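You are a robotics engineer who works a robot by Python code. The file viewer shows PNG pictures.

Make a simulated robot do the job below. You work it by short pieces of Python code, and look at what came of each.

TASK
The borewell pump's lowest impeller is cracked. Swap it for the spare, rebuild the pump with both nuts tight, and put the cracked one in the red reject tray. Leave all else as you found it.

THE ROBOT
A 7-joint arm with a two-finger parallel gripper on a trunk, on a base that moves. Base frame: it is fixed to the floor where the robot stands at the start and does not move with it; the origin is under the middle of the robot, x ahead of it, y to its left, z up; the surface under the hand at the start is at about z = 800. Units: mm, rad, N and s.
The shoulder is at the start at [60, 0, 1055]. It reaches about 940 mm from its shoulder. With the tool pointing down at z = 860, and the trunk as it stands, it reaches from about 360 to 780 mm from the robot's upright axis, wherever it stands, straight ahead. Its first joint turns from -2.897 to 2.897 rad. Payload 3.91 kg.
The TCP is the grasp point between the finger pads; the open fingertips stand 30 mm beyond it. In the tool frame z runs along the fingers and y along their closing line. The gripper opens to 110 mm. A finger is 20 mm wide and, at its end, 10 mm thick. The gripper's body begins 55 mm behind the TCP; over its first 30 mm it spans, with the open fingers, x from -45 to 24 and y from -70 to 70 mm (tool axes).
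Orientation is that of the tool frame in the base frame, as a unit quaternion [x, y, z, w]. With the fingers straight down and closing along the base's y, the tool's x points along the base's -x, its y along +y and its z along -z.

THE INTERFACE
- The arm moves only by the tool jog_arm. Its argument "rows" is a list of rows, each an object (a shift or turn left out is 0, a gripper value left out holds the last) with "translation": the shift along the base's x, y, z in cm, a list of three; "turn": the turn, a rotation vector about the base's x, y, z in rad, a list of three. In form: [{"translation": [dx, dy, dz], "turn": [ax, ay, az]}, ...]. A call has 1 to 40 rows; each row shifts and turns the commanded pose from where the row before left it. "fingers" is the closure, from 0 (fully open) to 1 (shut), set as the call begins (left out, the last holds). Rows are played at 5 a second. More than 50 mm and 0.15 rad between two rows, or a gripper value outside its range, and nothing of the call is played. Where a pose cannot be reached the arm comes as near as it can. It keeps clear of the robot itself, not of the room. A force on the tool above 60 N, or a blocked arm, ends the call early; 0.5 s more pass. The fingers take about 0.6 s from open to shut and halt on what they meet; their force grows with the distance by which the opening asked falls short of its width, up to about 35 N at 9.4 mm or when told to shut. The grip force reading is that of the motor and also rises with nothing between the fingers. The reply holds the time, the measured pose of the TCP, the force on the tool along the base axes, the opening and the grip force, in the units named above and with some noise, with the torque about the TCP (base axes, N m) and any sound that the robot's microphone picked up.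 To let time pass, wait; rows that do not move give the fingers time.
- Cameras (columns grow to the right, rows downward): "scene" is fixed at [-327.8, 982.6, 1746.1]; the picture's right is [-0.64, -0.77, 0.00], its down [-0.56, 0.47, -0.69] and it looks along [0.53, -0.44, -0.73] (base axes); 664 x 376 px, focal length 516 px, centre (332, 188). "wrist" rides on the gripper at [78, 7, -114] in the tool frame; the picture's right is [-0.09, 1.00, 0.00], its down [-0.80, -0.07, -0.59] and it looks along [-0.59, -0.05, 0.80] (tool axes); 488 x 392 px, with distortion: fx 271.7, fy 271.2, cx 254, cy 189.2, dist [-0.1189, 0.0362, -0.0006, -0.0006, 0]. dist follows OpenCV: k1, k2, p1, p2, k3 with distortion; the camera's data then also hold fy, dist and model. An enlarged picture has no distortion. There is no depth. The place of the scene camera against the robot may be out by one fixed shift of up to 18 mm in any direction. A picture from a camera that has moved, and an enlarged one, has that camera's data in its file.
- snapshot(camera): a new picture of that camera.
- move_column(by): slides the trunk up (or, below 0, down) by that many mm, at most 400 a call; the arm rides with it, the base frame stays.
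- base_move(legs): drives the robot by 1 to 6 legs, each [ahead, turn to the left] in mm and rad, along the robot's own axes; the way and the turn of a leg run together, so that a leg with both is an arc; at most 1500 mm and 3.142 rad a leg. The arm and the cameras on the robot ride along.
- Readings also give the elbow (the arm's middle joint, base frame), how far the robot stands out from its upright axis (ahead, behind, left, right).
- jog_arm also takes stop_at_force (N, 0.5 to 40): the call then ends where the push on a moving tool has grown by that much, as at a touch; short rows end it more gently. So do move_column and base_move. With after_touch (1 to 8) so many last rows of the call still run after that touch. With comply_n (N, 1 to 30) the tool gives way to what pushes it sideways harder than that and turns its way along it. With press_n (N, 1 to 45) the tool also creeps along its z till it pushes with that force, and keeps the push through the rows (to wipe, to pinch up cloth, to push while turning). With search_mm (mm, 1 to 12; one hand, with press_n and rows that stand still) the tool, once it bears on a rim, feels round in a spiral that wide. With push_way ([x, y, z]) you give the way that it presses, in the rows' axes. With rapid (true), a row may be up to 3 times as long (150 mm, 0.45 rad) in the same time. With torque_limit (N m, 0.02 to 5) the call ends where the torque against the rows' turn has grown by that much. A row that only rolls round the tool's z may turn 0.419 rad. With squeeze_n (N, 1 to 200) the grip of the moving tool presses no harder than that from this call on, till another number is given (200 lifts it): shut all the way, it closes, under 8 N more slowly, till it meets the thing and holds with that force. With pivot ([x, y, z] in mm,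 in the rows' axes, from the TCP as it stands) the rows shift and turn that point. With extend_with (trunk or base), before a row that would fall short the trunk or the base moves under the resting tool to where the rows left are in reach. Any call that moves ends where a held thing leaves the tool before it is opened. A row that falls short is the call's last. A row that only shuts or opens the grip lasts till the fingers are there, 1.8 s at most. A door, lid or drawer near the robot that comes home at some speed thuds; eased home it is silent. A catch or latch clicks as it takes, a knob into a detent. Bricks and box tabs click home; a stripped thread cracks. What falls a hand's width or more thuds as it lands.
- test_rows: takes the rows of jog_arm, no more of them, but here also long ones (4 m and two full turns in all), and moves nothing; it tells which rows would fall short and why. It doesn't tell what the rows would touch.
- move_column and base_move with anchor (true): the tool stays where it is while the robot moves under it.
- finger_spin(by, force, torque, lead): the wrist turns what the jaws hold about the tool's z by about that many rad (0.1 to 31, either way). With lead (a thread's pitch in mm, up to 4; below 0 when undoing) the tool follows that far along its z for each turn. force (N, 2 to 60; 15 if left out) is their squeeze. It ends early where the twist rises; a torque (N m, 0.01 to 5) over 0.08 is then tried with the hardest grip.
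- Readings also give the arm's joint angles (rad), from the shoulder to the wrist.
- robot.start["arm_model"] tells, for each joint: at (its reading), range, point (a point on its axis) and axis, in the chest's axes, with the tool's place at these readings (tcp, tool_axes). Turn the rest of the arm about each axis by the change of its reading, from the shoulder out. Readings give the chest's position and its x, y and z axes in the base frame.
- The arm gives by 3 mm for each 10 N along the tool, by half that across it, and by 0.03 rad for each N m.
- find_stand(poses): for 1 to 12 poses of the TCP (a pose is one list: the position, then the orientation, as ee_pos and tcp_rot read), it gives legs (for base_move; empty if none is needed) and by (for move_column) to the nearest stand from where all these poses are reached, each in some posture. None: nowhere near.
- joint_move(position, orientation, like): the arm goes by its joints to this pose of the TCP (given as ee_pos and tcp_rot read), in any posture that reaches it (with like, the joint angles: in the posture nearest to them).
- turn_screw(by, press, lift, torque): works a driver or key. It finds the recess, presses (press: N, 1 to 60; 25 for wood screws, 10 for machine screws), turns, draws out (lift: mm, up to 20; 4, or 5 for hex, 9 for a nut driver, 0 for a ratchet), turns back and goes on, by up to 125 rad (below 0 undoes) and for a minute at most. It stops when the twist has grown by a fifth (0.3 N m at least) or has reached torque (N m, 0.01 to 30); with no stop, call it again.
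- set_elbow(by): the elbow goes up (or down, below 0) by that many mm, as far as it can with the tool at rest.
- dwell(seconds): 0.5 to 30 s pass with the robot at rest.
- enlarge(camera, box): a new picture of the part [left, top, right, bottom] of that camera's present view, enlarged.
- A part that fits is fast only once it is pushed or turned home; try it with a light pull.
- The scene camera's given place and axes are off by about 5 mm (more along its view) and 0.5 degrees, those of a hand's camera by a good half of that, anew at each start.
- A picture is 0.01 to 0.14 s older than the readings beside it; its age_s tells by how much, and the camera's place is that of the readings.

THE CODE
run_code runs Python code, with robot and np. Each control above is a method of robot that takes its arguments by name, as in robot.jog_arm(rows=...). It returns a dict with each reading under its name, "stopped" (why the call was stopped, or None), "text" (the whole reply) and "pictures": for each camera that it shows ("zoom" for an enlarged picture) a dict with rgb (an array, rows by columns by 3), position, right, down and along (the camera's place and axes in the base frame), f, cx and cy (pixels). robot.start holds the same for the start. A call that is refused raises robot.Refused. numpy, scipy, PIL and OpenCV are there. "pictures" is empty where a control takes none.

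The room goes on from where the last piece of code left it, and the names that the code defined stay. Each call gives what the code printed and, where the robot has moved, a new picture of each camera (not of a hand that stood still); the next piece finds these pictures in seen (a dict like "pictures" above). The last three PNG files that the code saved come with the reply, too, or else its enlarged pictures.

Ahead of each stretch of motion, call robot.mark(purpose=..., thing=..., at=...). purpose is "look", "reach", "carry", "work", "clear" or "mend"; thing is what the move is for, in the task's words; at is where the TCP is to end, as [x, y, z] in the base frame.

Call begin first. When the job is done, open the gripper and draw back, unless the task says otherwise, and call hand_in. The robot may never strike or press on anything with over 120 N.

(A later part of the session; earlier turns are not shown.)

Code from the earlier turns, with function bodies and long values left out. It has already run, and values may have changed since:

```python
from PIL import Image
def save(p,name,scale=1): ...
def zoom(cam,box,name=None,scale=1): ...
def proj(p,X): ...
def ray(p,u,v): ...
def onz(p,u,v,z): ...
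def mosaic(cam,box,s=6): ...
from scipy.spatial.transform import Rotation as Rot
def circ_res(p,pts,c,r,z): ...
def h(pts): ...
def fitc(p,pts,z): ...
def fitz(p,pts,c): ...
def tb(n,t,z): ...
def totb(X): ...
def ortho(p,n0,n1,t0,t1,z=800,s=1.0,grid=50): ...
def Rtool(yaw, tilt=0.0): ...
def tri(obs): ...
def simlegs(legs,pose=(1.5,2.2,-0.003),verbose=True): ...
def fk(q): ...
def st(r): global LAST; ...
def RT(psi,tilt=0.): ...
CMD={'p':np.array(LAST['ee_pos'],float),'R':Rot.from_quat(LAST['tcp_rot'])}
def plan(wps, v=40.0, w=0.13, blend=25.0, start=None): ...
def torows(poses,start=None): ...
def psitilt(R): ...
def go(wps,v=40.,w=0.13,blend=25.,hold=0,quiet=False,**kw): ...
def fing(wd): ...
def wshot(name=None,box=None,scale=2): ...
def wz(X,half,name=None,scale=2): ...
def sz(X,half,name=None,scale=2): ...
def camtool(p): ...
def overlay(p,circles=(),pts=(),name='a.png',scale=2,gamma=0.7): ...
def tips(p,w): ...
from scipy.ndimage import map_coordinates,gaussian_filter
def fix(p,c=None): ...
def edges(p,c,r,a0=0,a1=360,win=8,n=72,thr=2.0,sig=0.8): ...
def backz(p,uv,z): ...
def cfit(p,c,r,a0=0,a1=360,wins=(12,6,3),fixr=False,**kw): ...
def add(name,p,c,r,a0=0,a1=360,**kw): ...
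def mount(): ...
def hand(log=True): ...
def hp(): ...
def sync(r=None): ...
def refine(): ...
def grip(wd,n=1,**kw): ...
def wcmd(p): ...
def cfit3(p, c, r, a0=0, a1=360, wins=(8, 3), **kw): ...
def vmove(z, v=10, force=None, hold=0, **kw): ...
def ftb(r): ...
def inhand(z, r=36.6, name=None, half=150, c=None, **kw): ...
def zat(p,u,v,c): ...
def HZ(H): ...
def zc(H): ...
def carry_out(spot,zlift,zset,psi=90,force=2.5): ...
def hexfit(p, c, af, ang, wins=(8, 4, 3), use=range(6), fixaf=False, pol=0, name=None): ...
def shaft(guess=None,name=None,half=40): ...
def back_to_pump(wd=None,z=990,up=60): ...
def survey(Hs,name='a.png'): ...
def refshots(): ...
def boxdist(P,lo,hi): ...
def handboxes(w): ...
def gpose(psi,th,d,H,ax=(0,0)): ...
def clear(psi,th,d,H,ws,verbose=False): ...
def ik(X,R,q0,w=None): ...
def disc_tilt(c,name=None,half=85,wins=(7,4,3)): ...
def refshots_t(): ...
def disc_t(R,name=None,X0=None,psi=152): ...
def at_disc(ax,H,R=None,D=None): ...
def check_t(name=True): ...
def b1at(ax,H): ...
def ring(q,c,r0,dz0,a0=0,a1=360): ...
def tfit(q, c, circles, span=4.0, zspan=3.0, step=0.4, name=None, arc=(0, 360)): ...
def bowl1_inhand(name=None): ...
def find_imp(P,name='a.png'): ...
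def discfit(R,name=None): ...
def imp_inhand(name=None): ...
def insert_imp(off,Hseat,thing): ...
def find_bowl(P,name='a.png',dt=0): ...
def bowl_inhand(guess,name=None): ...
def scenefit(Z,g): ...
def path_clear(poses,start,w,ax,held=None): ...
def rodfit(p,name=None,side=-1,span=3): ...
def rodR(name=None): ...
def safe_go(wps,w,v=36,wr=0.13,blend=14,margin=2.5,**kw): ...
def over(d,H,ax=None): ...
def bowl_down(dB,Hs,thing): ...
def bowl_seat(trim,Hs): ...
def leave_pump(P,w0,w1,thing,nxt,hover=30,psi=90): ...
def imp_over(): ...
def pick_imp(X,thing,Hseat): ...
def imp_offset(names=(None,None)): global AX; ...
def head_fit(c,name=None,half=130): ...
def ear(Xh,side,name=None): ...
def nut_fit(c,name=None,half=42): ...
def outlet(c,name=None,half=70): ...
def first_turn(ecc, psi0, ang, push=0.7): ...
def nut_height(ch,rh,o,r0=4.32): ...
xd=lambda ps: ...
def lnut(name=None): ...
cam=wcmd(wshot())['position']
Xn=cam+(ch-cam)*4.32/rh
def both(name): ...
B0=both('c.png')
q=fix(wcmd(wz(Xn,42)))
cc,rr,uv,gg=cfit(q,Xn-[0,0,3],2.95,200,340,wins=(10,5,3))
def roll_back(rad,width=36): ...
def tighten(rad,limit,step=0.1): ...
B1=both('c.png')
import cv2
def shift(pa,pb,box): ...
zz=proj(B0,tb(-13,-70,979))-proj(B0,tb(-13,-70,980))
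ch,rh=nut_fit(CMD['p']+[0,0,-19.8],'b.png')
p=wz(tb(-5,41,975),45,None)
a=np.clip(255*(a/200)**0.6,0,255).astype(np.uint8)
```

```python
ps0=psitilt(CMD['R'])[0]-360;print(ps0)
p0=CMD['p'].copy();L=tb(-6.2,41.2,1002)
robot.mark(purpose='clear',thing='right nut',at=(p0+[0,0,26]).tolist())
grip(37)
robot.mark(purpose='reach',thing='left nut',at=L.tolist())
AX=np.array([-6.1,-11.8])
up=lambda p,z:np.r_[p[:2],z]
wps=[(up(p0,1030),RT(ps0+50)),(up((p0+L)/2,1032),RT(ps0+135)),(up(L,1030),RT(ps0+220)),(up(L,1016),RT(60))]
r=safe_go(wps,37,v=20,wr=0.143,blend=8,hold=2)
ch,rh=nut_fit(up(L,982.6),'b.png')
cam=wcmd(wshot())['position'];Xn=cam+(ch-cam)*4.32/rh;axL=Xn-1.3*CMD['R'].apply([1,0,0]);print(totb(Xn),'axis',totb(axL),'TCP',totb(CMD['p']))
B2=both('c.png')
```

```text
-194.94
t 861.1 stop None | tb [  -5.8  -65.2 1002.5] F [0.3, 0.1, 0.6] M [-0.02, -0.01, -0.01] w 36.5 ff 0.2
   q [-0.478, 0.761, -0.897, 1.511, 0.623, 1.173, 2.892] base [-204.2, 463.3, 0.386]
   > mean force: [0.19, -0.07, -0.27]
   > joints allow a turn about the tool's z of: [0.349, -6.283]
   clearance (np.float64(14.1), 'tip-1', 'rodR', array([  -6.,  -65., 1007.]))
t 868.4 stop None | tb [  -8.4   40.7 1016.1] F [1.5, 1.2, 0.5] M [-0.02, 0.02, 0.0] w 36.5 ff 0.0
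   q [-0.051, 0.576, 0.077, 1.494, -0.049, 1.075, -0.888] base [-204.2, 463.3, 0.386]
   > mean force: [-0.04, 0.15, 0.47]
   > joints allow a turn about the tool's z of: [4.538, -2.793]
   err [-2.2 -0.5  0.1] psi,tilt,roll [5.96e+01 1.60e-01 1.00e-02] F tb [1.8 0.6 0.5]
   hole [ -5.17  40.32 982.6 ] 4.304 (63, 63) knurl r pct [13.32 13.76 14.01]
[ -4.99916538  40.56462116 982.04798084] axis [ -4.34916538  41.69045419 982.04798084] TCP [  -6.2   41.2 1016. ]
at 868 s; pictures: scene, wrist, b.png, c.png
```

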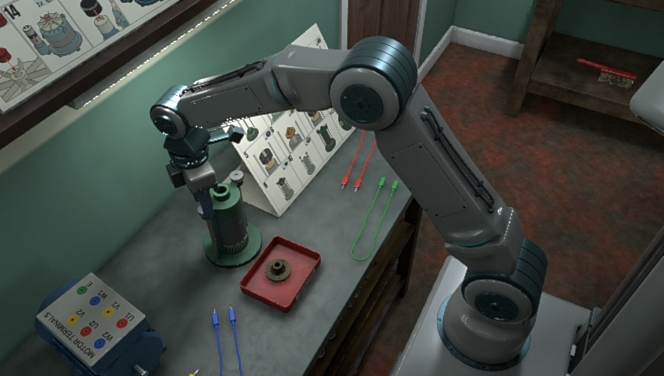

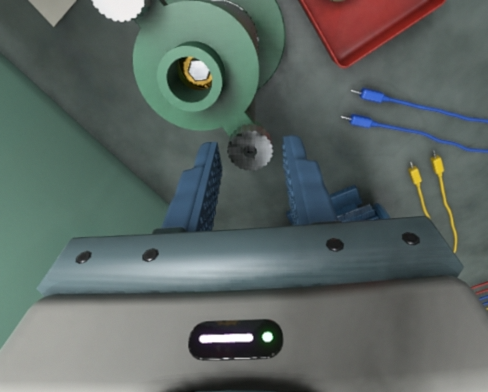

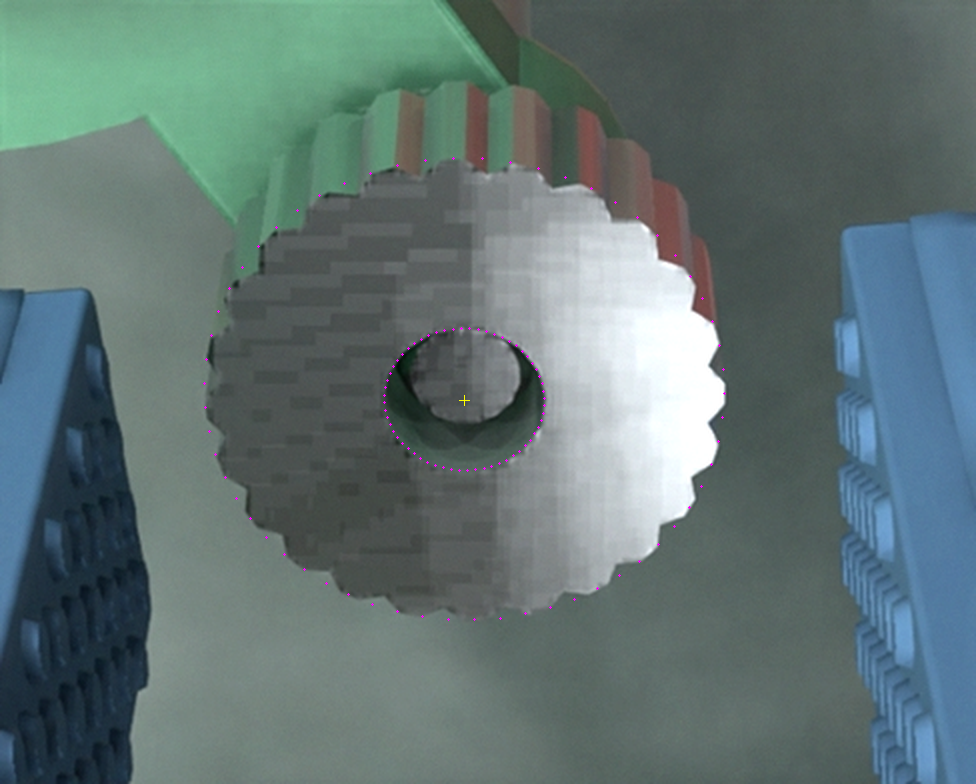

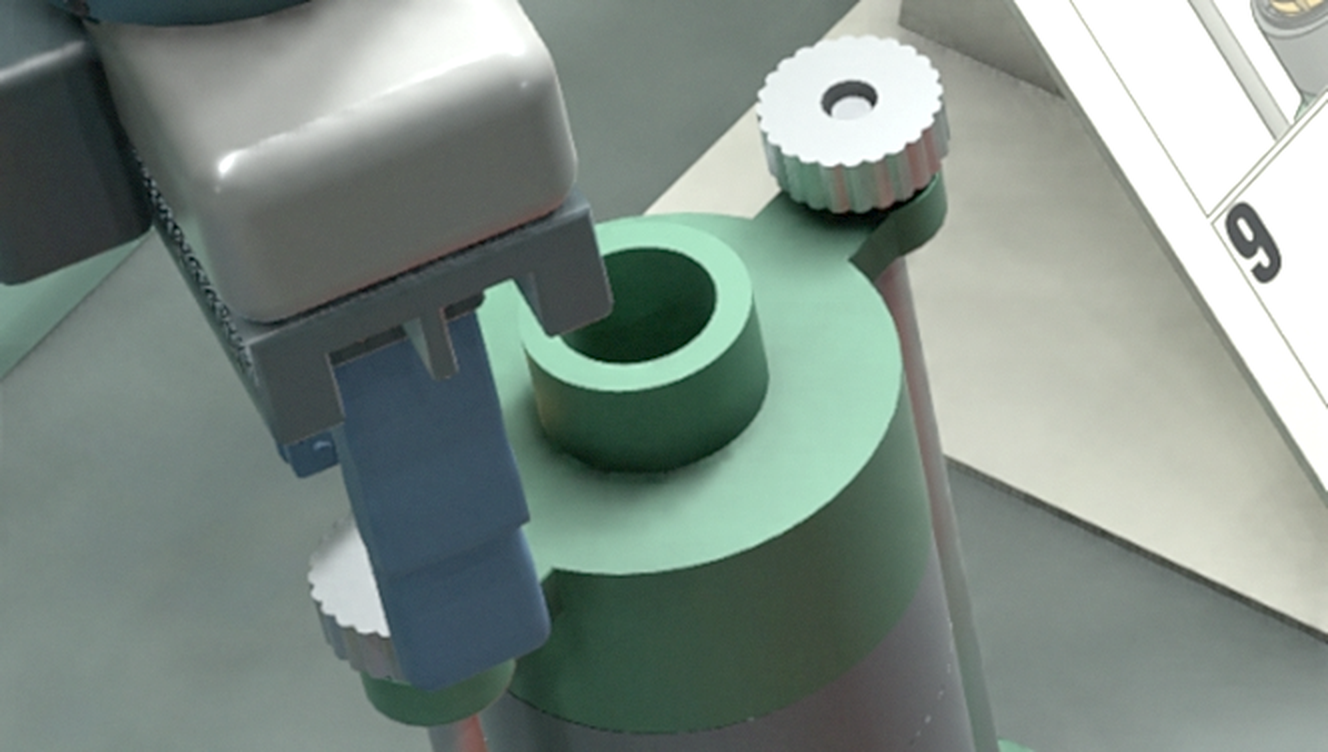

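```python
r=go([(tb(-4.6,41.6,1008),RT(60)),(tb(-4.6,41.6,1001.3),RT(60))],v=4,blend=2,stop_at_force=8)
assert not r['stopped']
robot.mark(purpose='work',thing='left nut, tightened',at=(CMD['p']-[0,0,0.8]).tolist())
r=grip(0,4)
r=tighten(4.0,0.35,step=0.1)
B3=both('c.png')
for nme,box in dict(rnut=(825,66,890,92),rear=(905,205,955,262),rim=(640,520,850,590),seam=(600,690,800,740)).items():
    try: print(nme,shift(B2,B3,box))
    except Exception as e: print(nme,e)
ch,rh=nut_fit(CMD['p']+[0,0,-19.3],'b.png');print((totb(ch)-totb(CMD['p'])).round(2))
```

```text
t 870.0 stop None | tb [  -6.    42.4 1000.8] F [0.1, 0.3, 0.0] M [0.02, 0.03, 0.02] w 36.5 ff 0.1
   q [-0.054, 0.599, 0.075, 1.499, -0.052, 1.047, -0.883] base [-204.2, 463.3, 0.386]
   > joints allow a turn about the tool's z of: [4.538, -2.793]
   err [-1.4  0.8 -0.5] psi,tilt,roll [59.6   0.25 -0.06] F tb [0.2 0.2 0. ]
t 871.2 stop None | tb [  -6.    42.5 1000.9] F [0.2, -0.4, 0.3] M [-0.02, 0.0, 0.0] w 26.5 ff 34.8
   q [-0.054, 0.599, 0.075, 1.499, -0.052, 1.047, -0.883] base [-204.2, 463.3, 0.386]
   > mean force: [-0.34, -0.52, 0.2]
   > joints allow a turn about the tool's z of: [4.538, -2.793]
t 879.6 stop stopped in row 32: the torque grew by the amount asked; the commanded pose is now the measured one | tb [  -6.2   42.5 1000.4] F [0.2, 0.6, 0.1] M [-0.01, 0.02, -0.2] w 26.5 ff 34.9
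   q [-0.504, 0.674, -0.613, 1.501, 0.415, 1.101, 1.82] base [-204.2, 463.3, 0.386]
   > joints allow a turn about the tool's z of: [1.571, -5.76]
   > stopped in row 32: the torque grew by the amount asked; the commanded pose is now the measured one
   turned 3.05 psi [-1.1469e+02 -1.0000e-02 -0.0000e+00] F [0.4 0.5 0.1]
rnut (array([ 0.05, -0.04]), 1.0)
rear (array([0.14, 0.19]), 0.99)
rim (array([-0.52,  1.16]), 0.99)
seam (array([2.68, 0.2 ]), 0.79)
   hole [ -6.05  41.66 981.04] 4.326 (68, 68) knurl r pct [13.38 13.79 14.07]
[ -0.34  -0.12 -19.3 ]
at 880 s; pictures: scene, wrist, c.png, b.png
```

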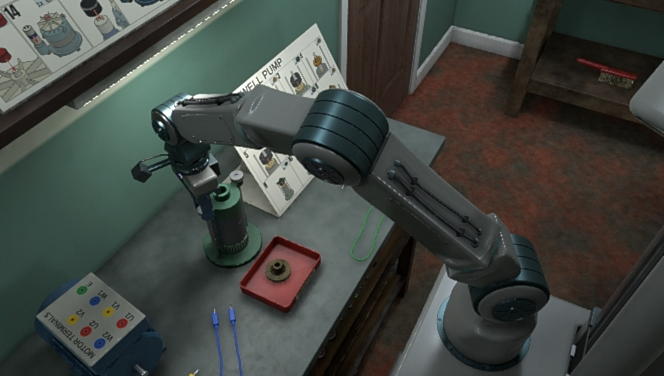

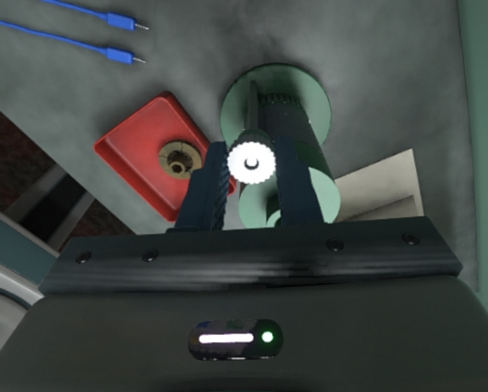

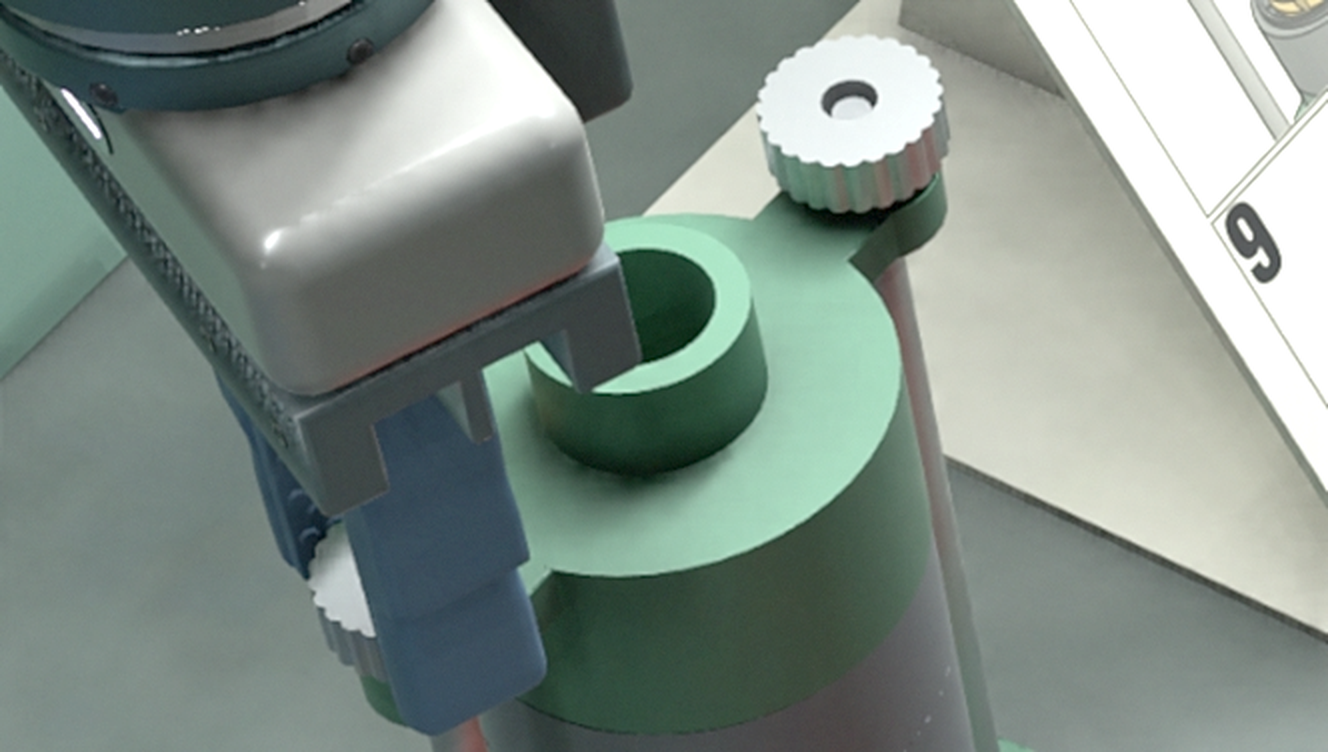

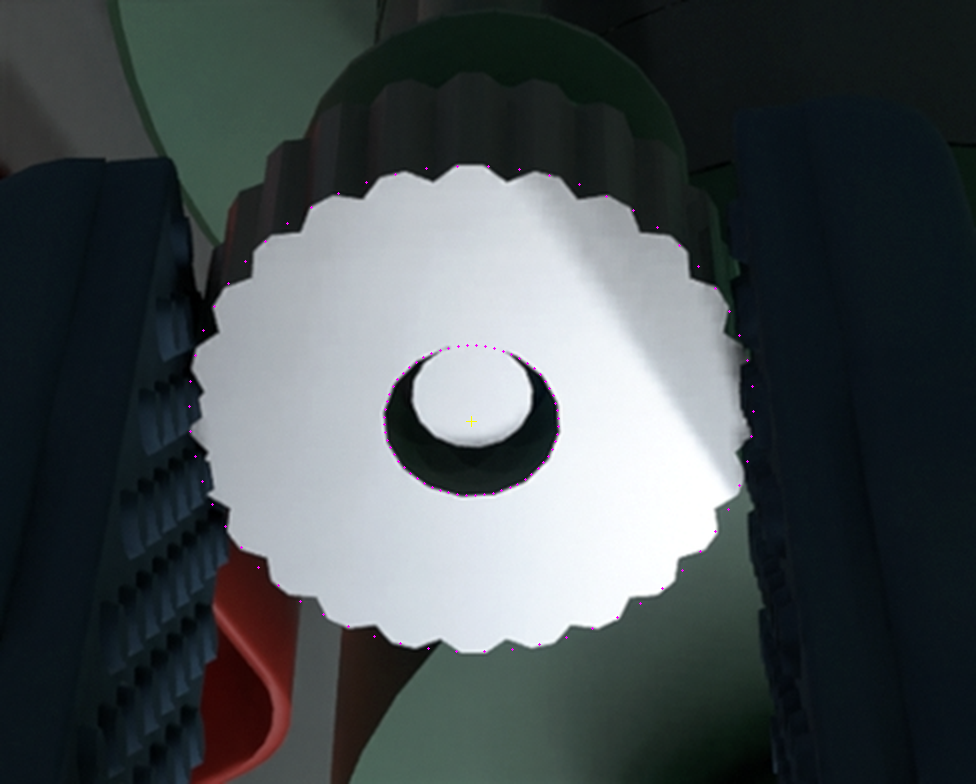

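```python
r=tighten(1.0,0.85,step=0.1)
B4=both('c.png')
for nme,box in dict(rnut=(825,66,890,92),rear=(905,205,955,262),rim=(640,520,850,590)).items():
    try: print(nme,shift(B3,B4,box))
    except Exception as e: print(nme,e)
ch,rh=nut_fit(CMD['p']+[0,0,-19.3],'b.png');print((totb(ch)-totb(CMD['p'])).round(2))
```

```text
t 882.8 stop None | tb [  -6.1   42.2 1001. ] F [2.0, -1.1, -0.2] M [0.0, -0.01, 0.44] w 26.6 ff 35.0
   q [-0.625, 0.738, -0.822, 1.504, 0.571, 1.148, 2.69] base [-204.2, 463.3, 0.386]
   > joints allow a turn about the tool's z of: [0.524, -6.283]
   turned 0.98 psi [-1.7065e+02  2.5000e-01 -7.0000e-02] F [ 1.5 -1.8 -0.2]
rnut (array([0.03, 0.01]), 1.0)
rear (array([0.04, 0.03]), 1.0)
rim (array([-0.03, -0.01]), 1.0)
   hole [ -5.26  42.2  981.23] 4.336 (72, 72) knurl r pct [13.36 13.82 14.07]
[  0.11   0.2  -19.3 ]
at 883 s; pictures: scene, wrist, c.png, b.png
```

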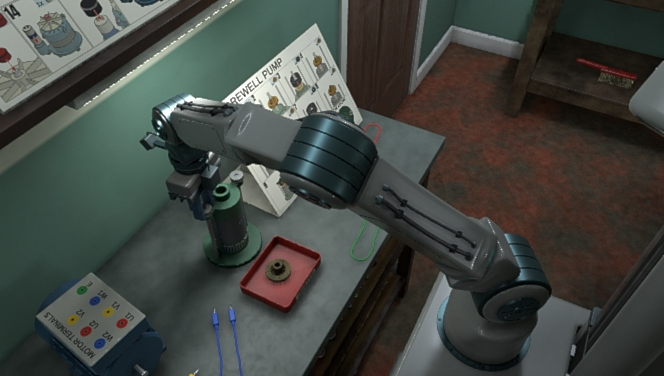

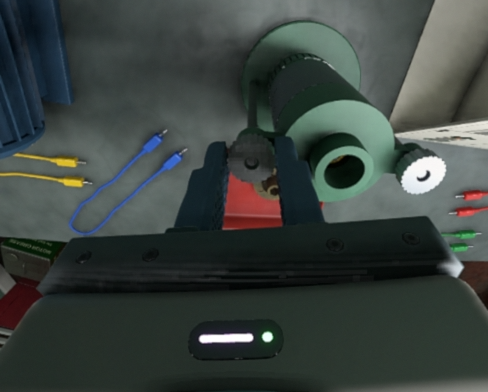

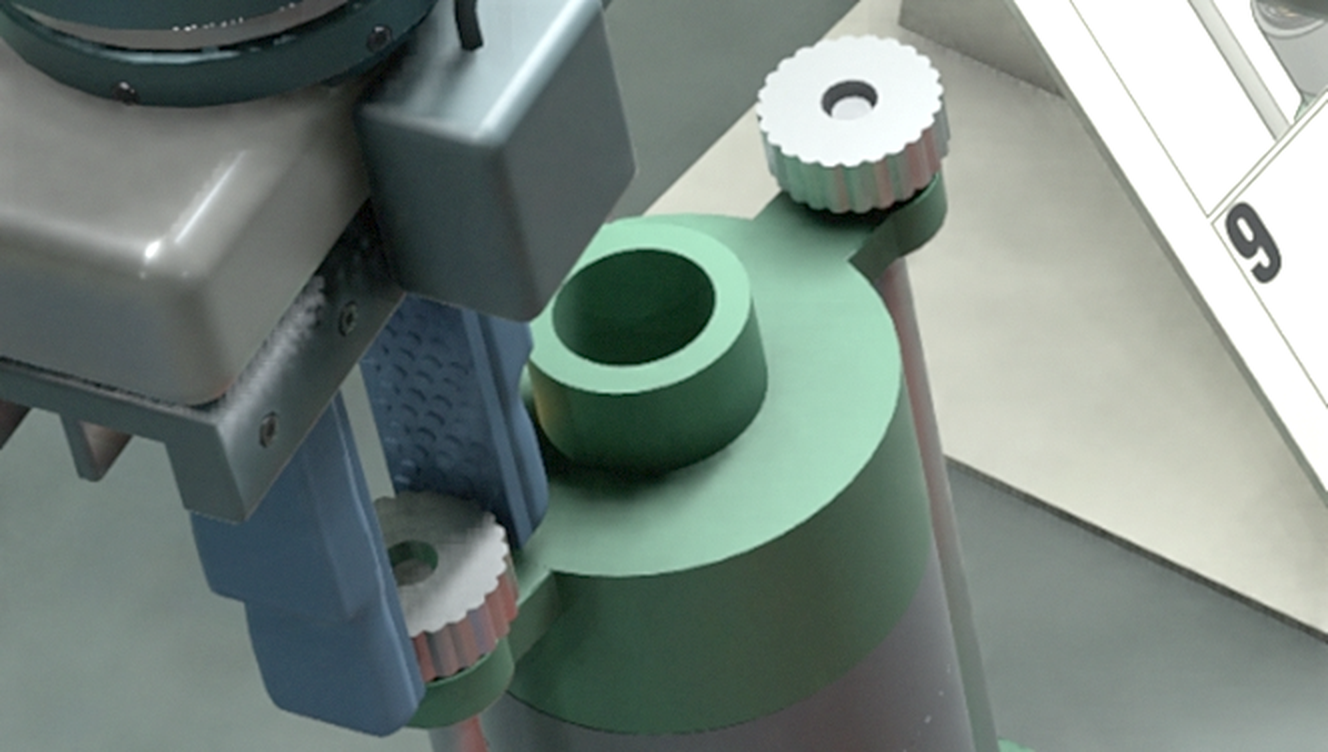

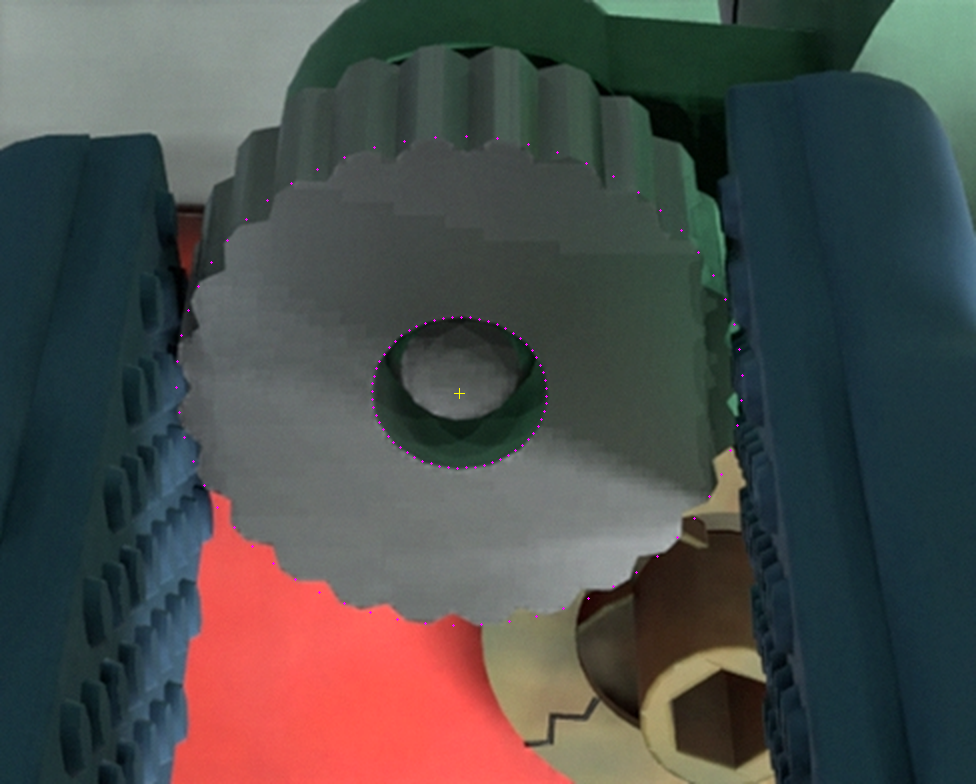

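```python
ps0=psitilt(CMD['R'])[0];print(ps0)
p0=CMD['p'].copy();Rr=tb(-5.4,-64.3,1001.3)
robot.mark(purpose='clear',thing='left nut',at=(p0+[0,0,28]).tolist())
grip(37)
robot.mark(purpose='reach',thing='right nut',at=Rr.tolist())
wps=[(up(p0,1030),RT(ps0+20)),(up((p0+Rr)/2,1032),RT(ps0+55)),(up(Rr,1030),RT(ps0+90)),(up(Rr,1016),RT(-70))]
r=safe_go(wps,37,v=18,wr=0.14,blend=8,hold=2)
ch,rh=nut_fit(up(Rr,981.7),'b.png')
cam=wcmd(wshot())['position'];Xn=cam+(ch-cam)*4.32/rh;axR=Xn-1.3*CMD['R'].apply([1,0,0]);print(totb(Xn),'axis',totb(axR),'TCP',totb(CMD['p']))
B5=both('c.png')
```

```text
-170.65
t 883.3 stop None | tb [  -5.4   42.8 1001.4] F [-0.1, 0.1, 0.7] M [0.02, 0.01, 0.0] w 36.9 ff 0.1
   q [-0.627, 0.74, -0.824, 1.504, 0.572, 1.148, 2.698] base [-204.2, 463.3, 0.386]
   > mean force: [0.63, -0.42, -0.11]
   > joints allow a turn about the tool's z of: [0.524, -6.283]
   clearance (np.float64(13.7), 'tip1', 'rodL', array([  -5.,   42., 1004.]))
t 886.8 stop None | tb [  -7.8  -64.3 1017.6] F [0.4, 0.0, 0.3] M [0.0, -0.01, -0.02] w 36.9 ff 0.0
   q [-0.218, 0.607, -0.449, 1.499, 0.276, 1.098, 0.965] base [-204.2, 463.3, 0.386]
   > mean force: [0.15, -0.14, -0.01]
   > joints allow a turn about the tool's z of: [2.443, -4.887]
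   err [-2.4  0.   1.6] psi,tilt,roll [-70.86  -0.3    0.11] F tb [ 0.4 -0.1  0.3]
   hole [ -5.74 -62.85 981.7 ] 4.265 (70, 70) knurl r pct [13.26 13.72 13.92]
[ -5.47924194 -63.81191873 979.8020898 ] axis [ -5.03461575 -65.03351914 979.8020898 ] TCP [  -5.4  -64.3 1016. ]
at 887 s; pictures: scene, wrist, b.png, c.png
```

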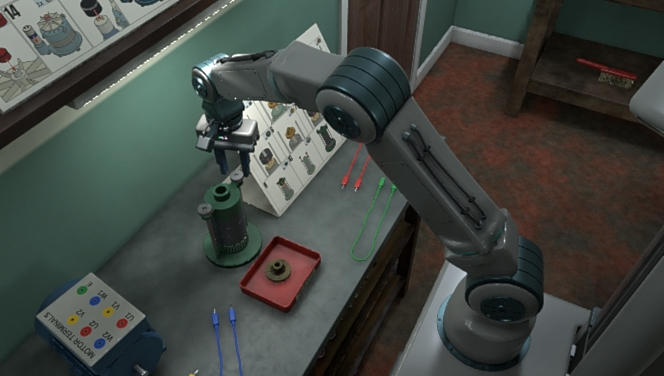

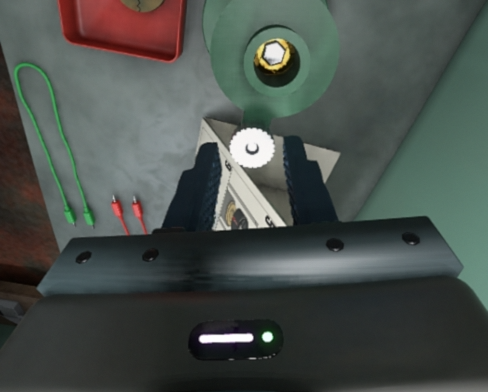

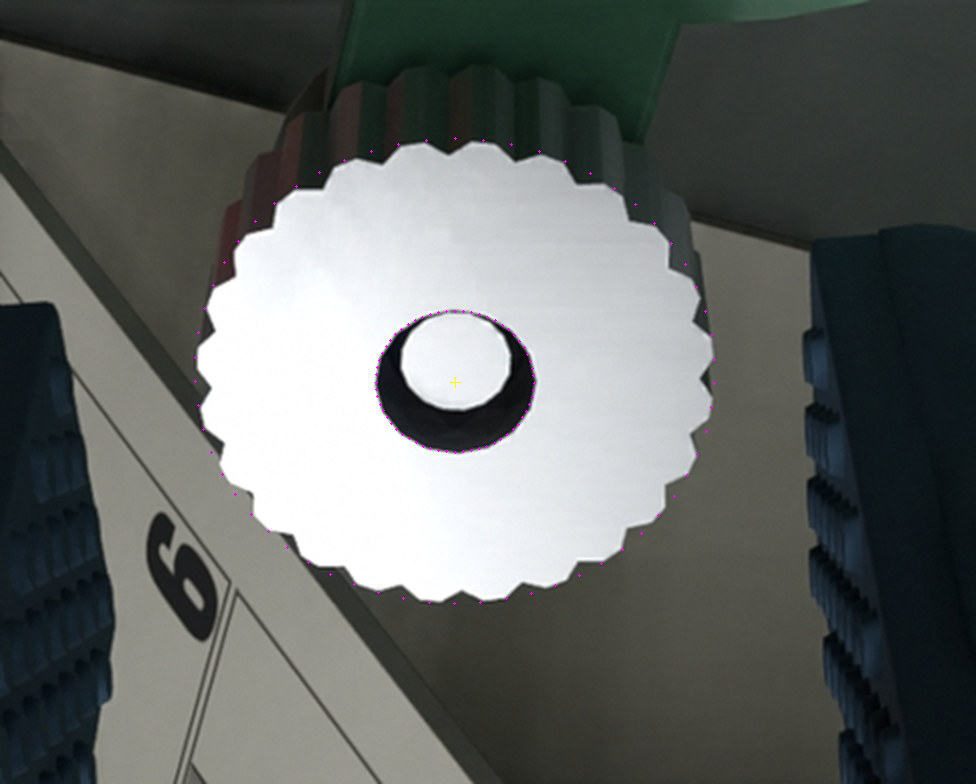

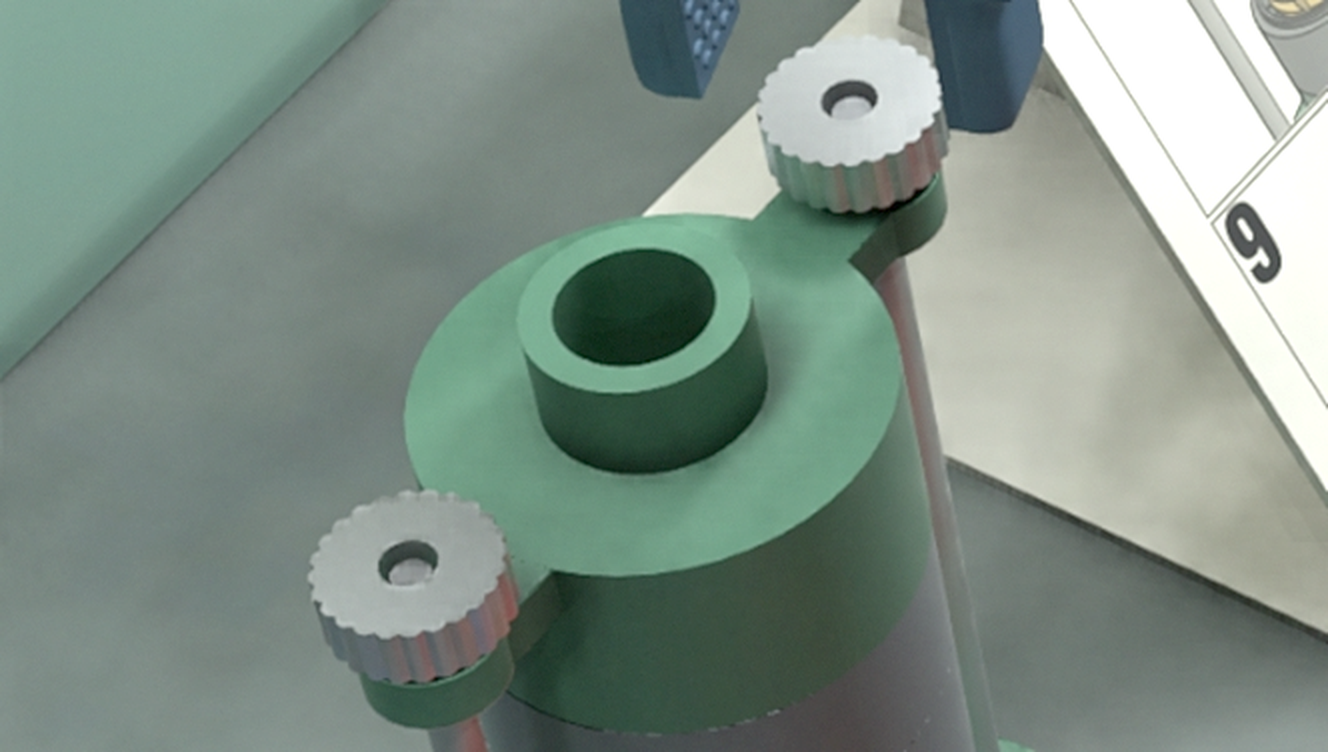

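```python
r=go([(tb(-5.3,-64.8,1008),RT(-70)),(tb(-5.3,-64.8,1000.2),RT(-70))],v=4,blend=2,stop_at_force=8)
assert not r['stopped']
robot.mark(purpose='work',thing='right nut, tightened',at=(CMD['p']-[0,0,0.2]).tolist())
r=grip(0,4)
r=tighten(0.8,0.7,step=0.1)
B6=both('c.png')
for nme,box in dict(rnut=(815,70,885,130),rnut_teeth=(780,150,900,200),lnut=(370,525,450,600),lear=(370,690,520,735),rim=(640,520,850,590)).items():
    try: print(nme,shift(B5,B6,box))
    except Exception as e: print(nme,e)
ch,rh=nut_fit(CMD['p']+[0,0,-19.3],'b.png');print((totb(ch)-totb(CMD['p'])).round(2))
```

```text
t 888.3 stop None | tb [  -7.2  -64.1 1002.5] F [-1.0, -0.1, -0.4] M [0.0, 0.01, 0.01] w 36.9 ff 0.0
   q [-0.215, 0.625, -0.442, 1.52, 0.284, 1.061, 0.958] base [-204.2, 463.3, 0.386]
   > joints allow a turn about the tool's z of: [2.443, -4.887]
   err [-1.9  0.7  2.3] psi,tilt,roll [-70.86  -0.3    0.11] F tb [-1.   0.3 -0.4]
t 889.5 stop None | tb [  -6.9  -64.  1002.7] F [0.4, 0.1, 0.9] M [0.02, -0.05, 0.0] w 26.8 ff 34.6
   q [-0.215, 0.625, -0.442, 1.518, 0.284, 1.061, 0.958] base [-204.2, 463.3, 0.386]
   > mean force: [0.44, 0.39, 0.71]
   > joints allow a turn about the tool's z of: [2.443, -4.887]
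t 892.3 stop None | tb [ -5.6 -62.  999.6] F [-2.1, 1.7, -0.5] M [0.03, 0.02, 0.39] w 26.9 ff 34.7
   q [-0.337, 0.674, -0.641, 1.513, 0.429, 1.101, 1.644] base [-204.2, 463.3, 0.386]
   > joints allow a turn about the tool's z of: [1.745, -5.585]
   turned 0.8 psi [-116.11   -0.12    0.16] F [-1.3  2.3 -0.5]
rnut shift.<locals>.<lambda>() missing 3 required positional arguments: 'a', 'b', and 'c'
rnut_teeth (array([ 0.16, -0.29]), 0.34)
lnut (array([ 0.02, -0.2 ]), 0.99)
lear (array([ 0.3, -0.2]), 0.99)
rim (array([0.09, 0.02]), 1.0)
   hole [ -6.04 -62.74 981.24] 4.302 (72, 72) knurl r pct [13.41 13.76 14.06]
[ -0.34  -0.04 -19.3 ]
at 892 s; pictures: scene, wrist, c.png, b.png
```

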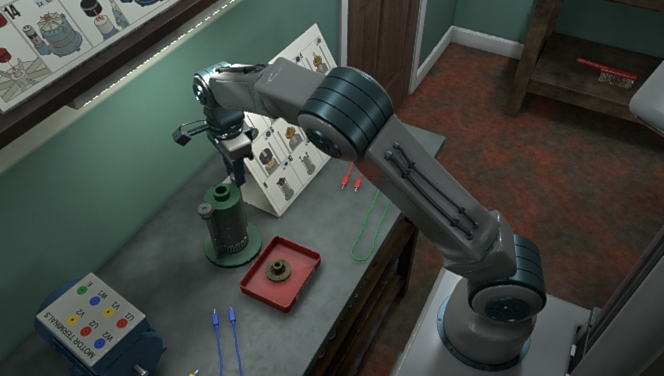

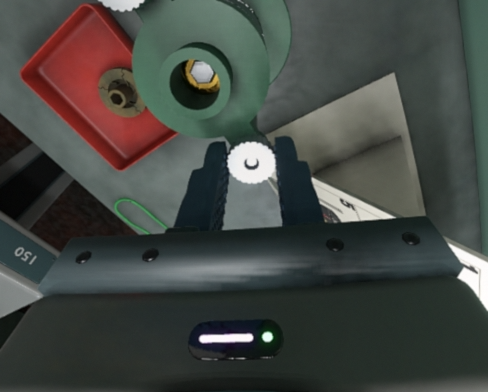

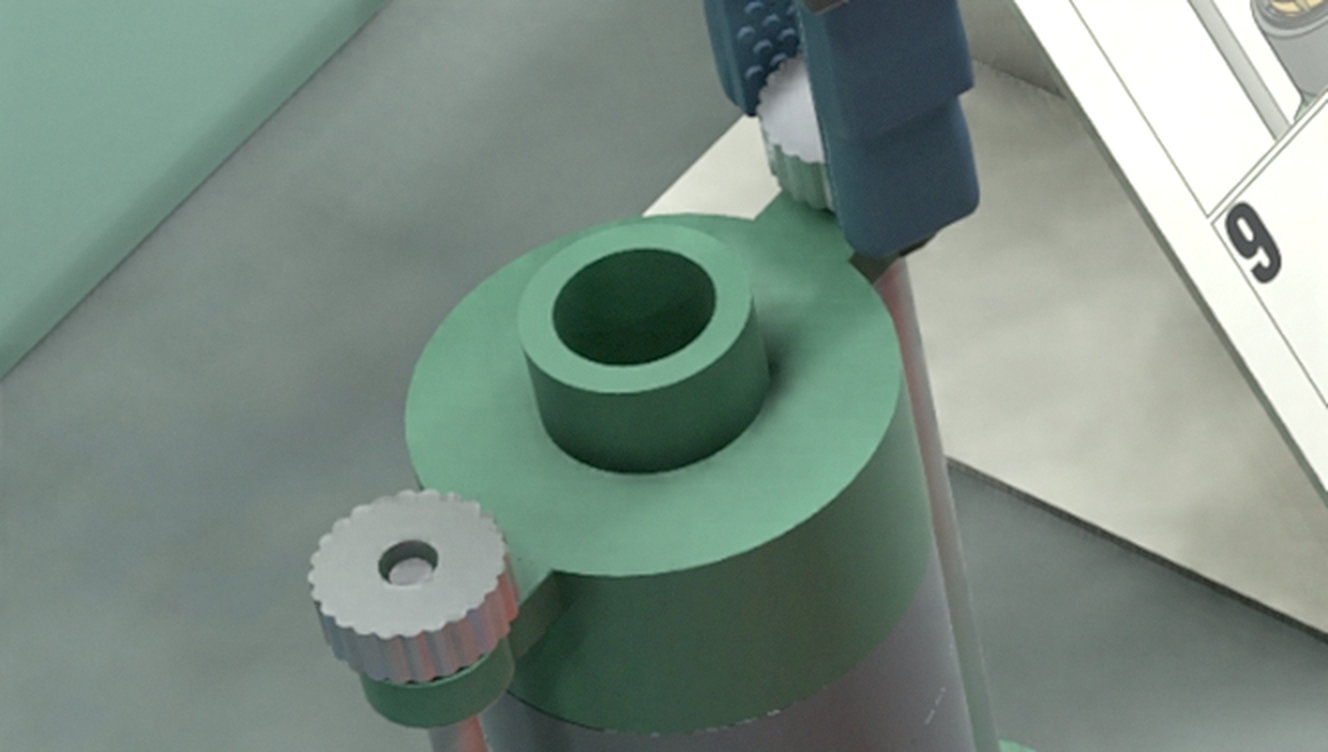

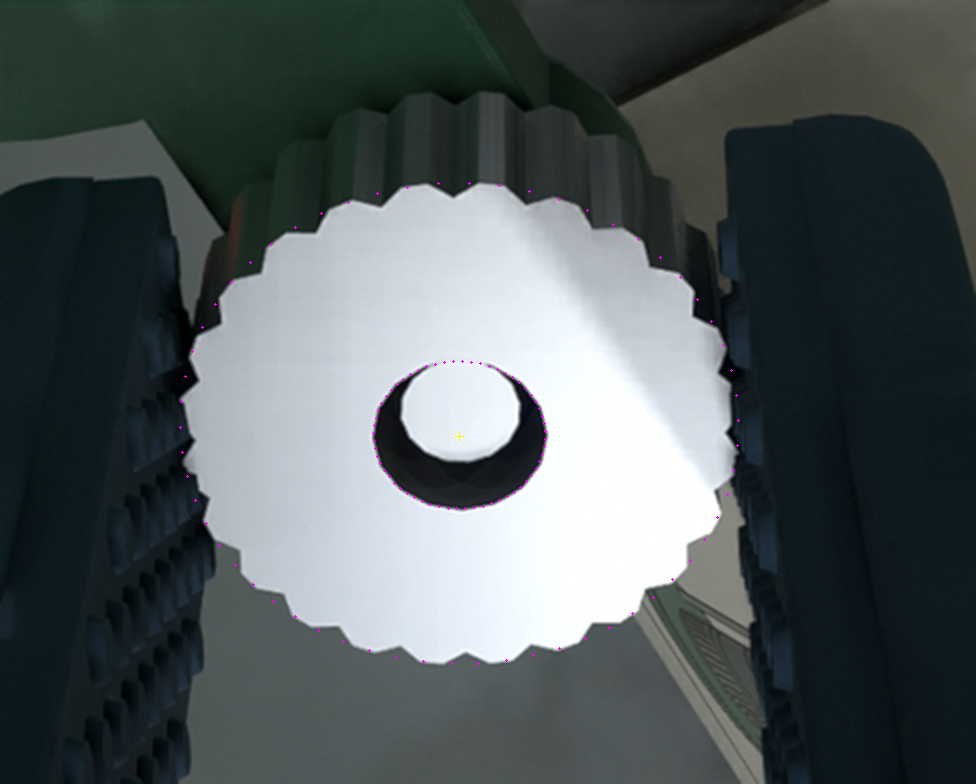

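```python
ps0=psitilt(CMD['R'])[0];p0=CMD['p'].copy();E=tb(-170,-90,1085)
robot.mark(purpose='clear',thing='rebuilt pump',at=E.tolist())
grip(38)
r=safe_go([(up(p0,1032),RT(ps0))],38,v=18)
r=safe_go([(tb(-40,-68,1055),RT(ps0+20)),(E,RT(-20))],110,v=30,blend=20,hold=2,fingers=0)
p=sz(tb(-13,-19,900),85,None);a=p['rgb'].astype(float);a=np.clip(255*(a/190)**0.7,0,255).astype(np.uint8);Image.fromarray(a).resize((1328,752),Image.LANCZOS).save('a.png')
s0=robot.start['pictures']['scene']['rgb'];s1=robot.snapshot(camera='scene')['pictures']['scene']['rgb']
Image.fromarray(s0).resize((1328,752),Image.LANCZOS).save('b.png');Image.fromarray(s1).resize((1328,752),Image.LANCZOS).save('c.png')
```

```text
t 892.8 stop None | tb [ -5.5 -62.3 999.7] F [1.1, -0.3, -0.3] M [0.01, 0.02, 0.03] w 37.9 ff 0.1
   q [-0.339, 0.674, -0.644, 1.513, 0.431, 1.101, 1.651] base [-204.2, 463.3, 0.386]
   > mean force: [-0.54, 0.31, -0.11]
   > joints allow a turn about the tool's z of: [1.745, -5.585]
   clearance (np.float64(14.2), 'tip1', 'rodR', array([  -6.,  -63., 1007.]))
t 894.0 stop None | tb [  -5.5  -63.6 1032.7] F [0.7, -0.1, 0.3] M [-0.02, 0.0, -0.02] w 37.9 ff 0.1
   q [-0.344, 0.641, -0.658, 1.471, 0.407, 1.171, 1.672] base [-204.2, 463.3, 0.386]
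   > joints allow a turn about the tool's z of: [1.745, -5.585]
   err [ 0.2 -0.8  0.7] psi,tilt,roll [-1.1667e+02 -1.0000e-02  1.6000e-01] F tb [ 0.6 -0.3  0.3]
   clearance (np.float64(46.8), 'tip1', 'rodR', array([ -40.,  -68., 1053.]))
t 897.5 stop None | tb [-172.2  -90.5 1083.8] F [-0.3, 0.0, 0.4] M [0.01, 0.02, 0.01] w 109.4 ff 0.0
   q [-0.22, 0.119, -0.431, 1.979, 0.052, 1.054, 0.138] base [-204.2, 463.3, 0.386]
   > mean force: [0.36, -0.32, -0.46]
   > joints allow a turn about the tool's z of: [2.967, -3.142]
   err [-2.2 -0.5 -1.2] psi,tilt,roll [-20.51  -0.11   0.12] F tb [-0.3  0.1  0.4]
at 898 s; pictures: scene, wrist, a.png, b.png, c.png
```

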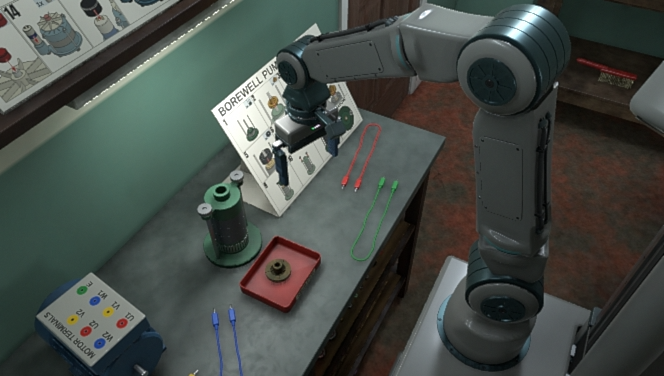

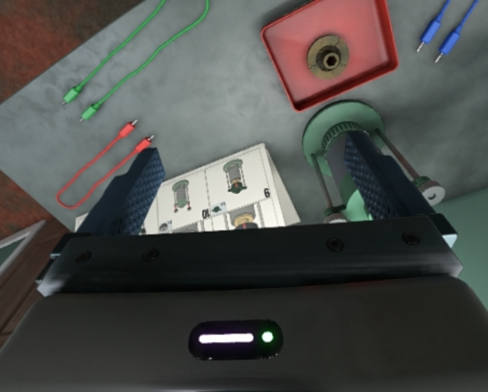

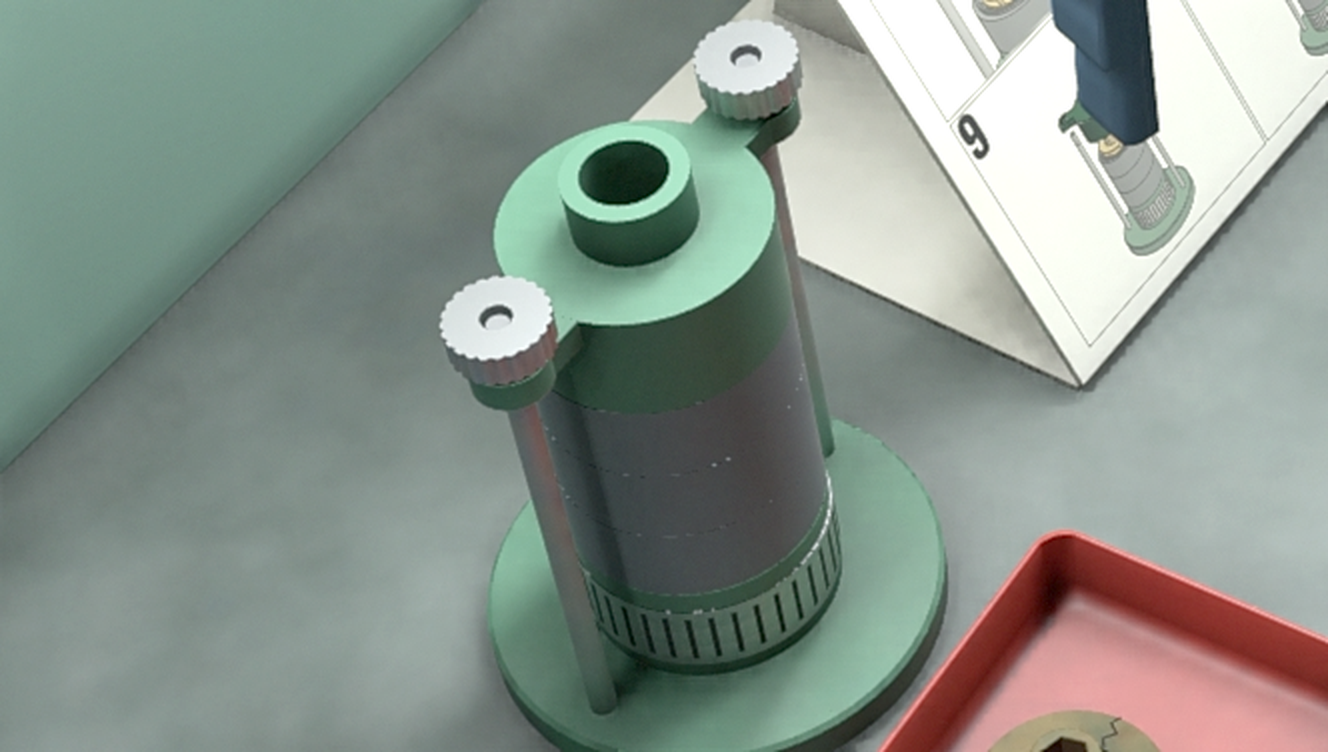

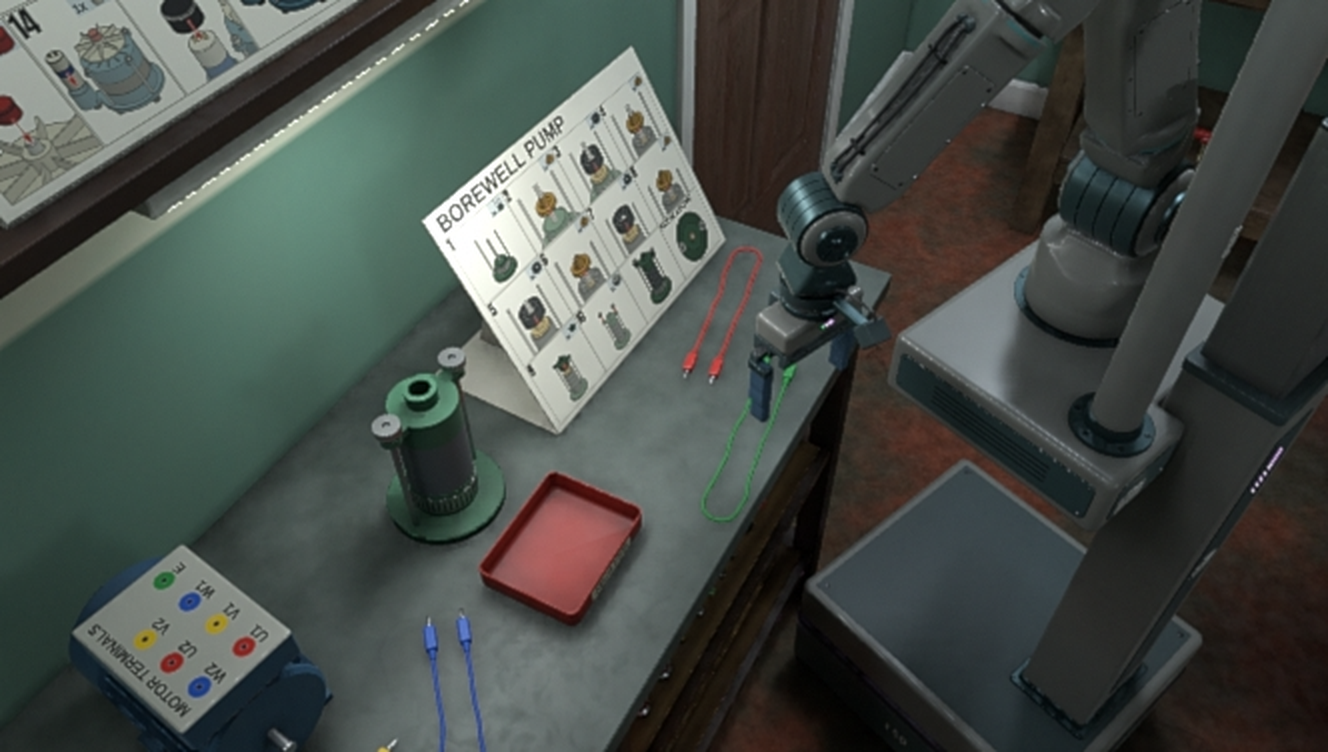

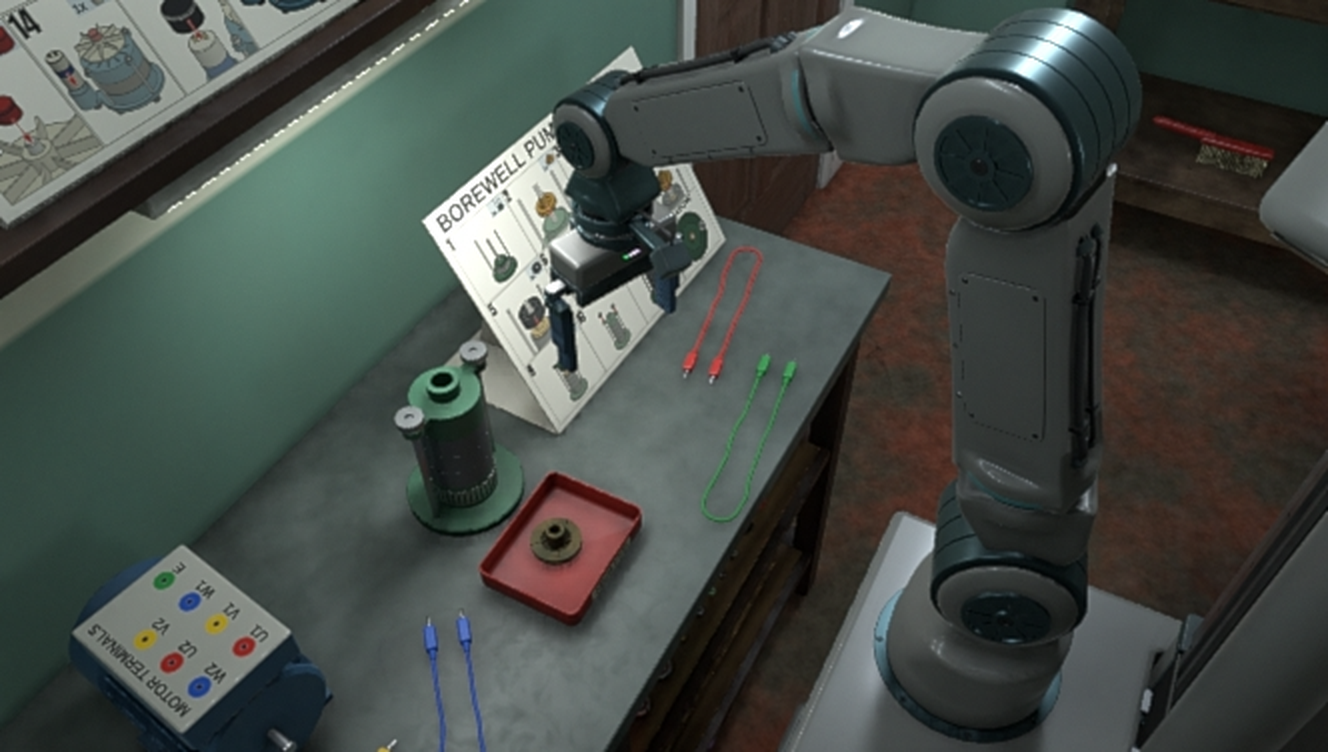

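```python
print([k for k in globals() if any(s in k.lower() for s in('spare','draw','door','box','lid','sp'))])
for k in [k for k in globals() if 'spare' in k.lower() or k in('SP','XS','Xs','sp')]:
    v=globals()[k]
    try: print(k,totb(v).round(1))
    except Exception as e: print(k,type(v))
a=gaussian_filter(s0.astype(float),(1,1,0));b=gaussian_filter(s1.astype(float),(1,1,0))
d=np.abs(a-b*a.mean()/b.mean()).max(2);Image.fromarray(np.clip(d*4,0,255).astype(np.uint8)).resize((1328,752)).save('a.png')
Image.fromarray(robot.start['pictures']['wrist']['rgb']).resize((976,784),Image.LANCZOS).save('b.png')
p=zoom('scene',[200,190,470,375],None);a=p['rgb'].astype(float);Image.fromarray(np.clip(255*(a/200)**0.6,0,255).astype(np.uint8)).resize((p['rgb'].shape[1]*2,p['rgb'].shape[0]*2),Image.LANCZOS).save('c.png')
```

```text
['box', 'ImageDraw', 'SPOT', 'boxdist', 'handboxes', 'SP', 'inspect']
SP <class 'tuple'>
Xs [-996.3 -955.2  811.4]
at 898 s; pictures: a.png, b.png, c.png
```

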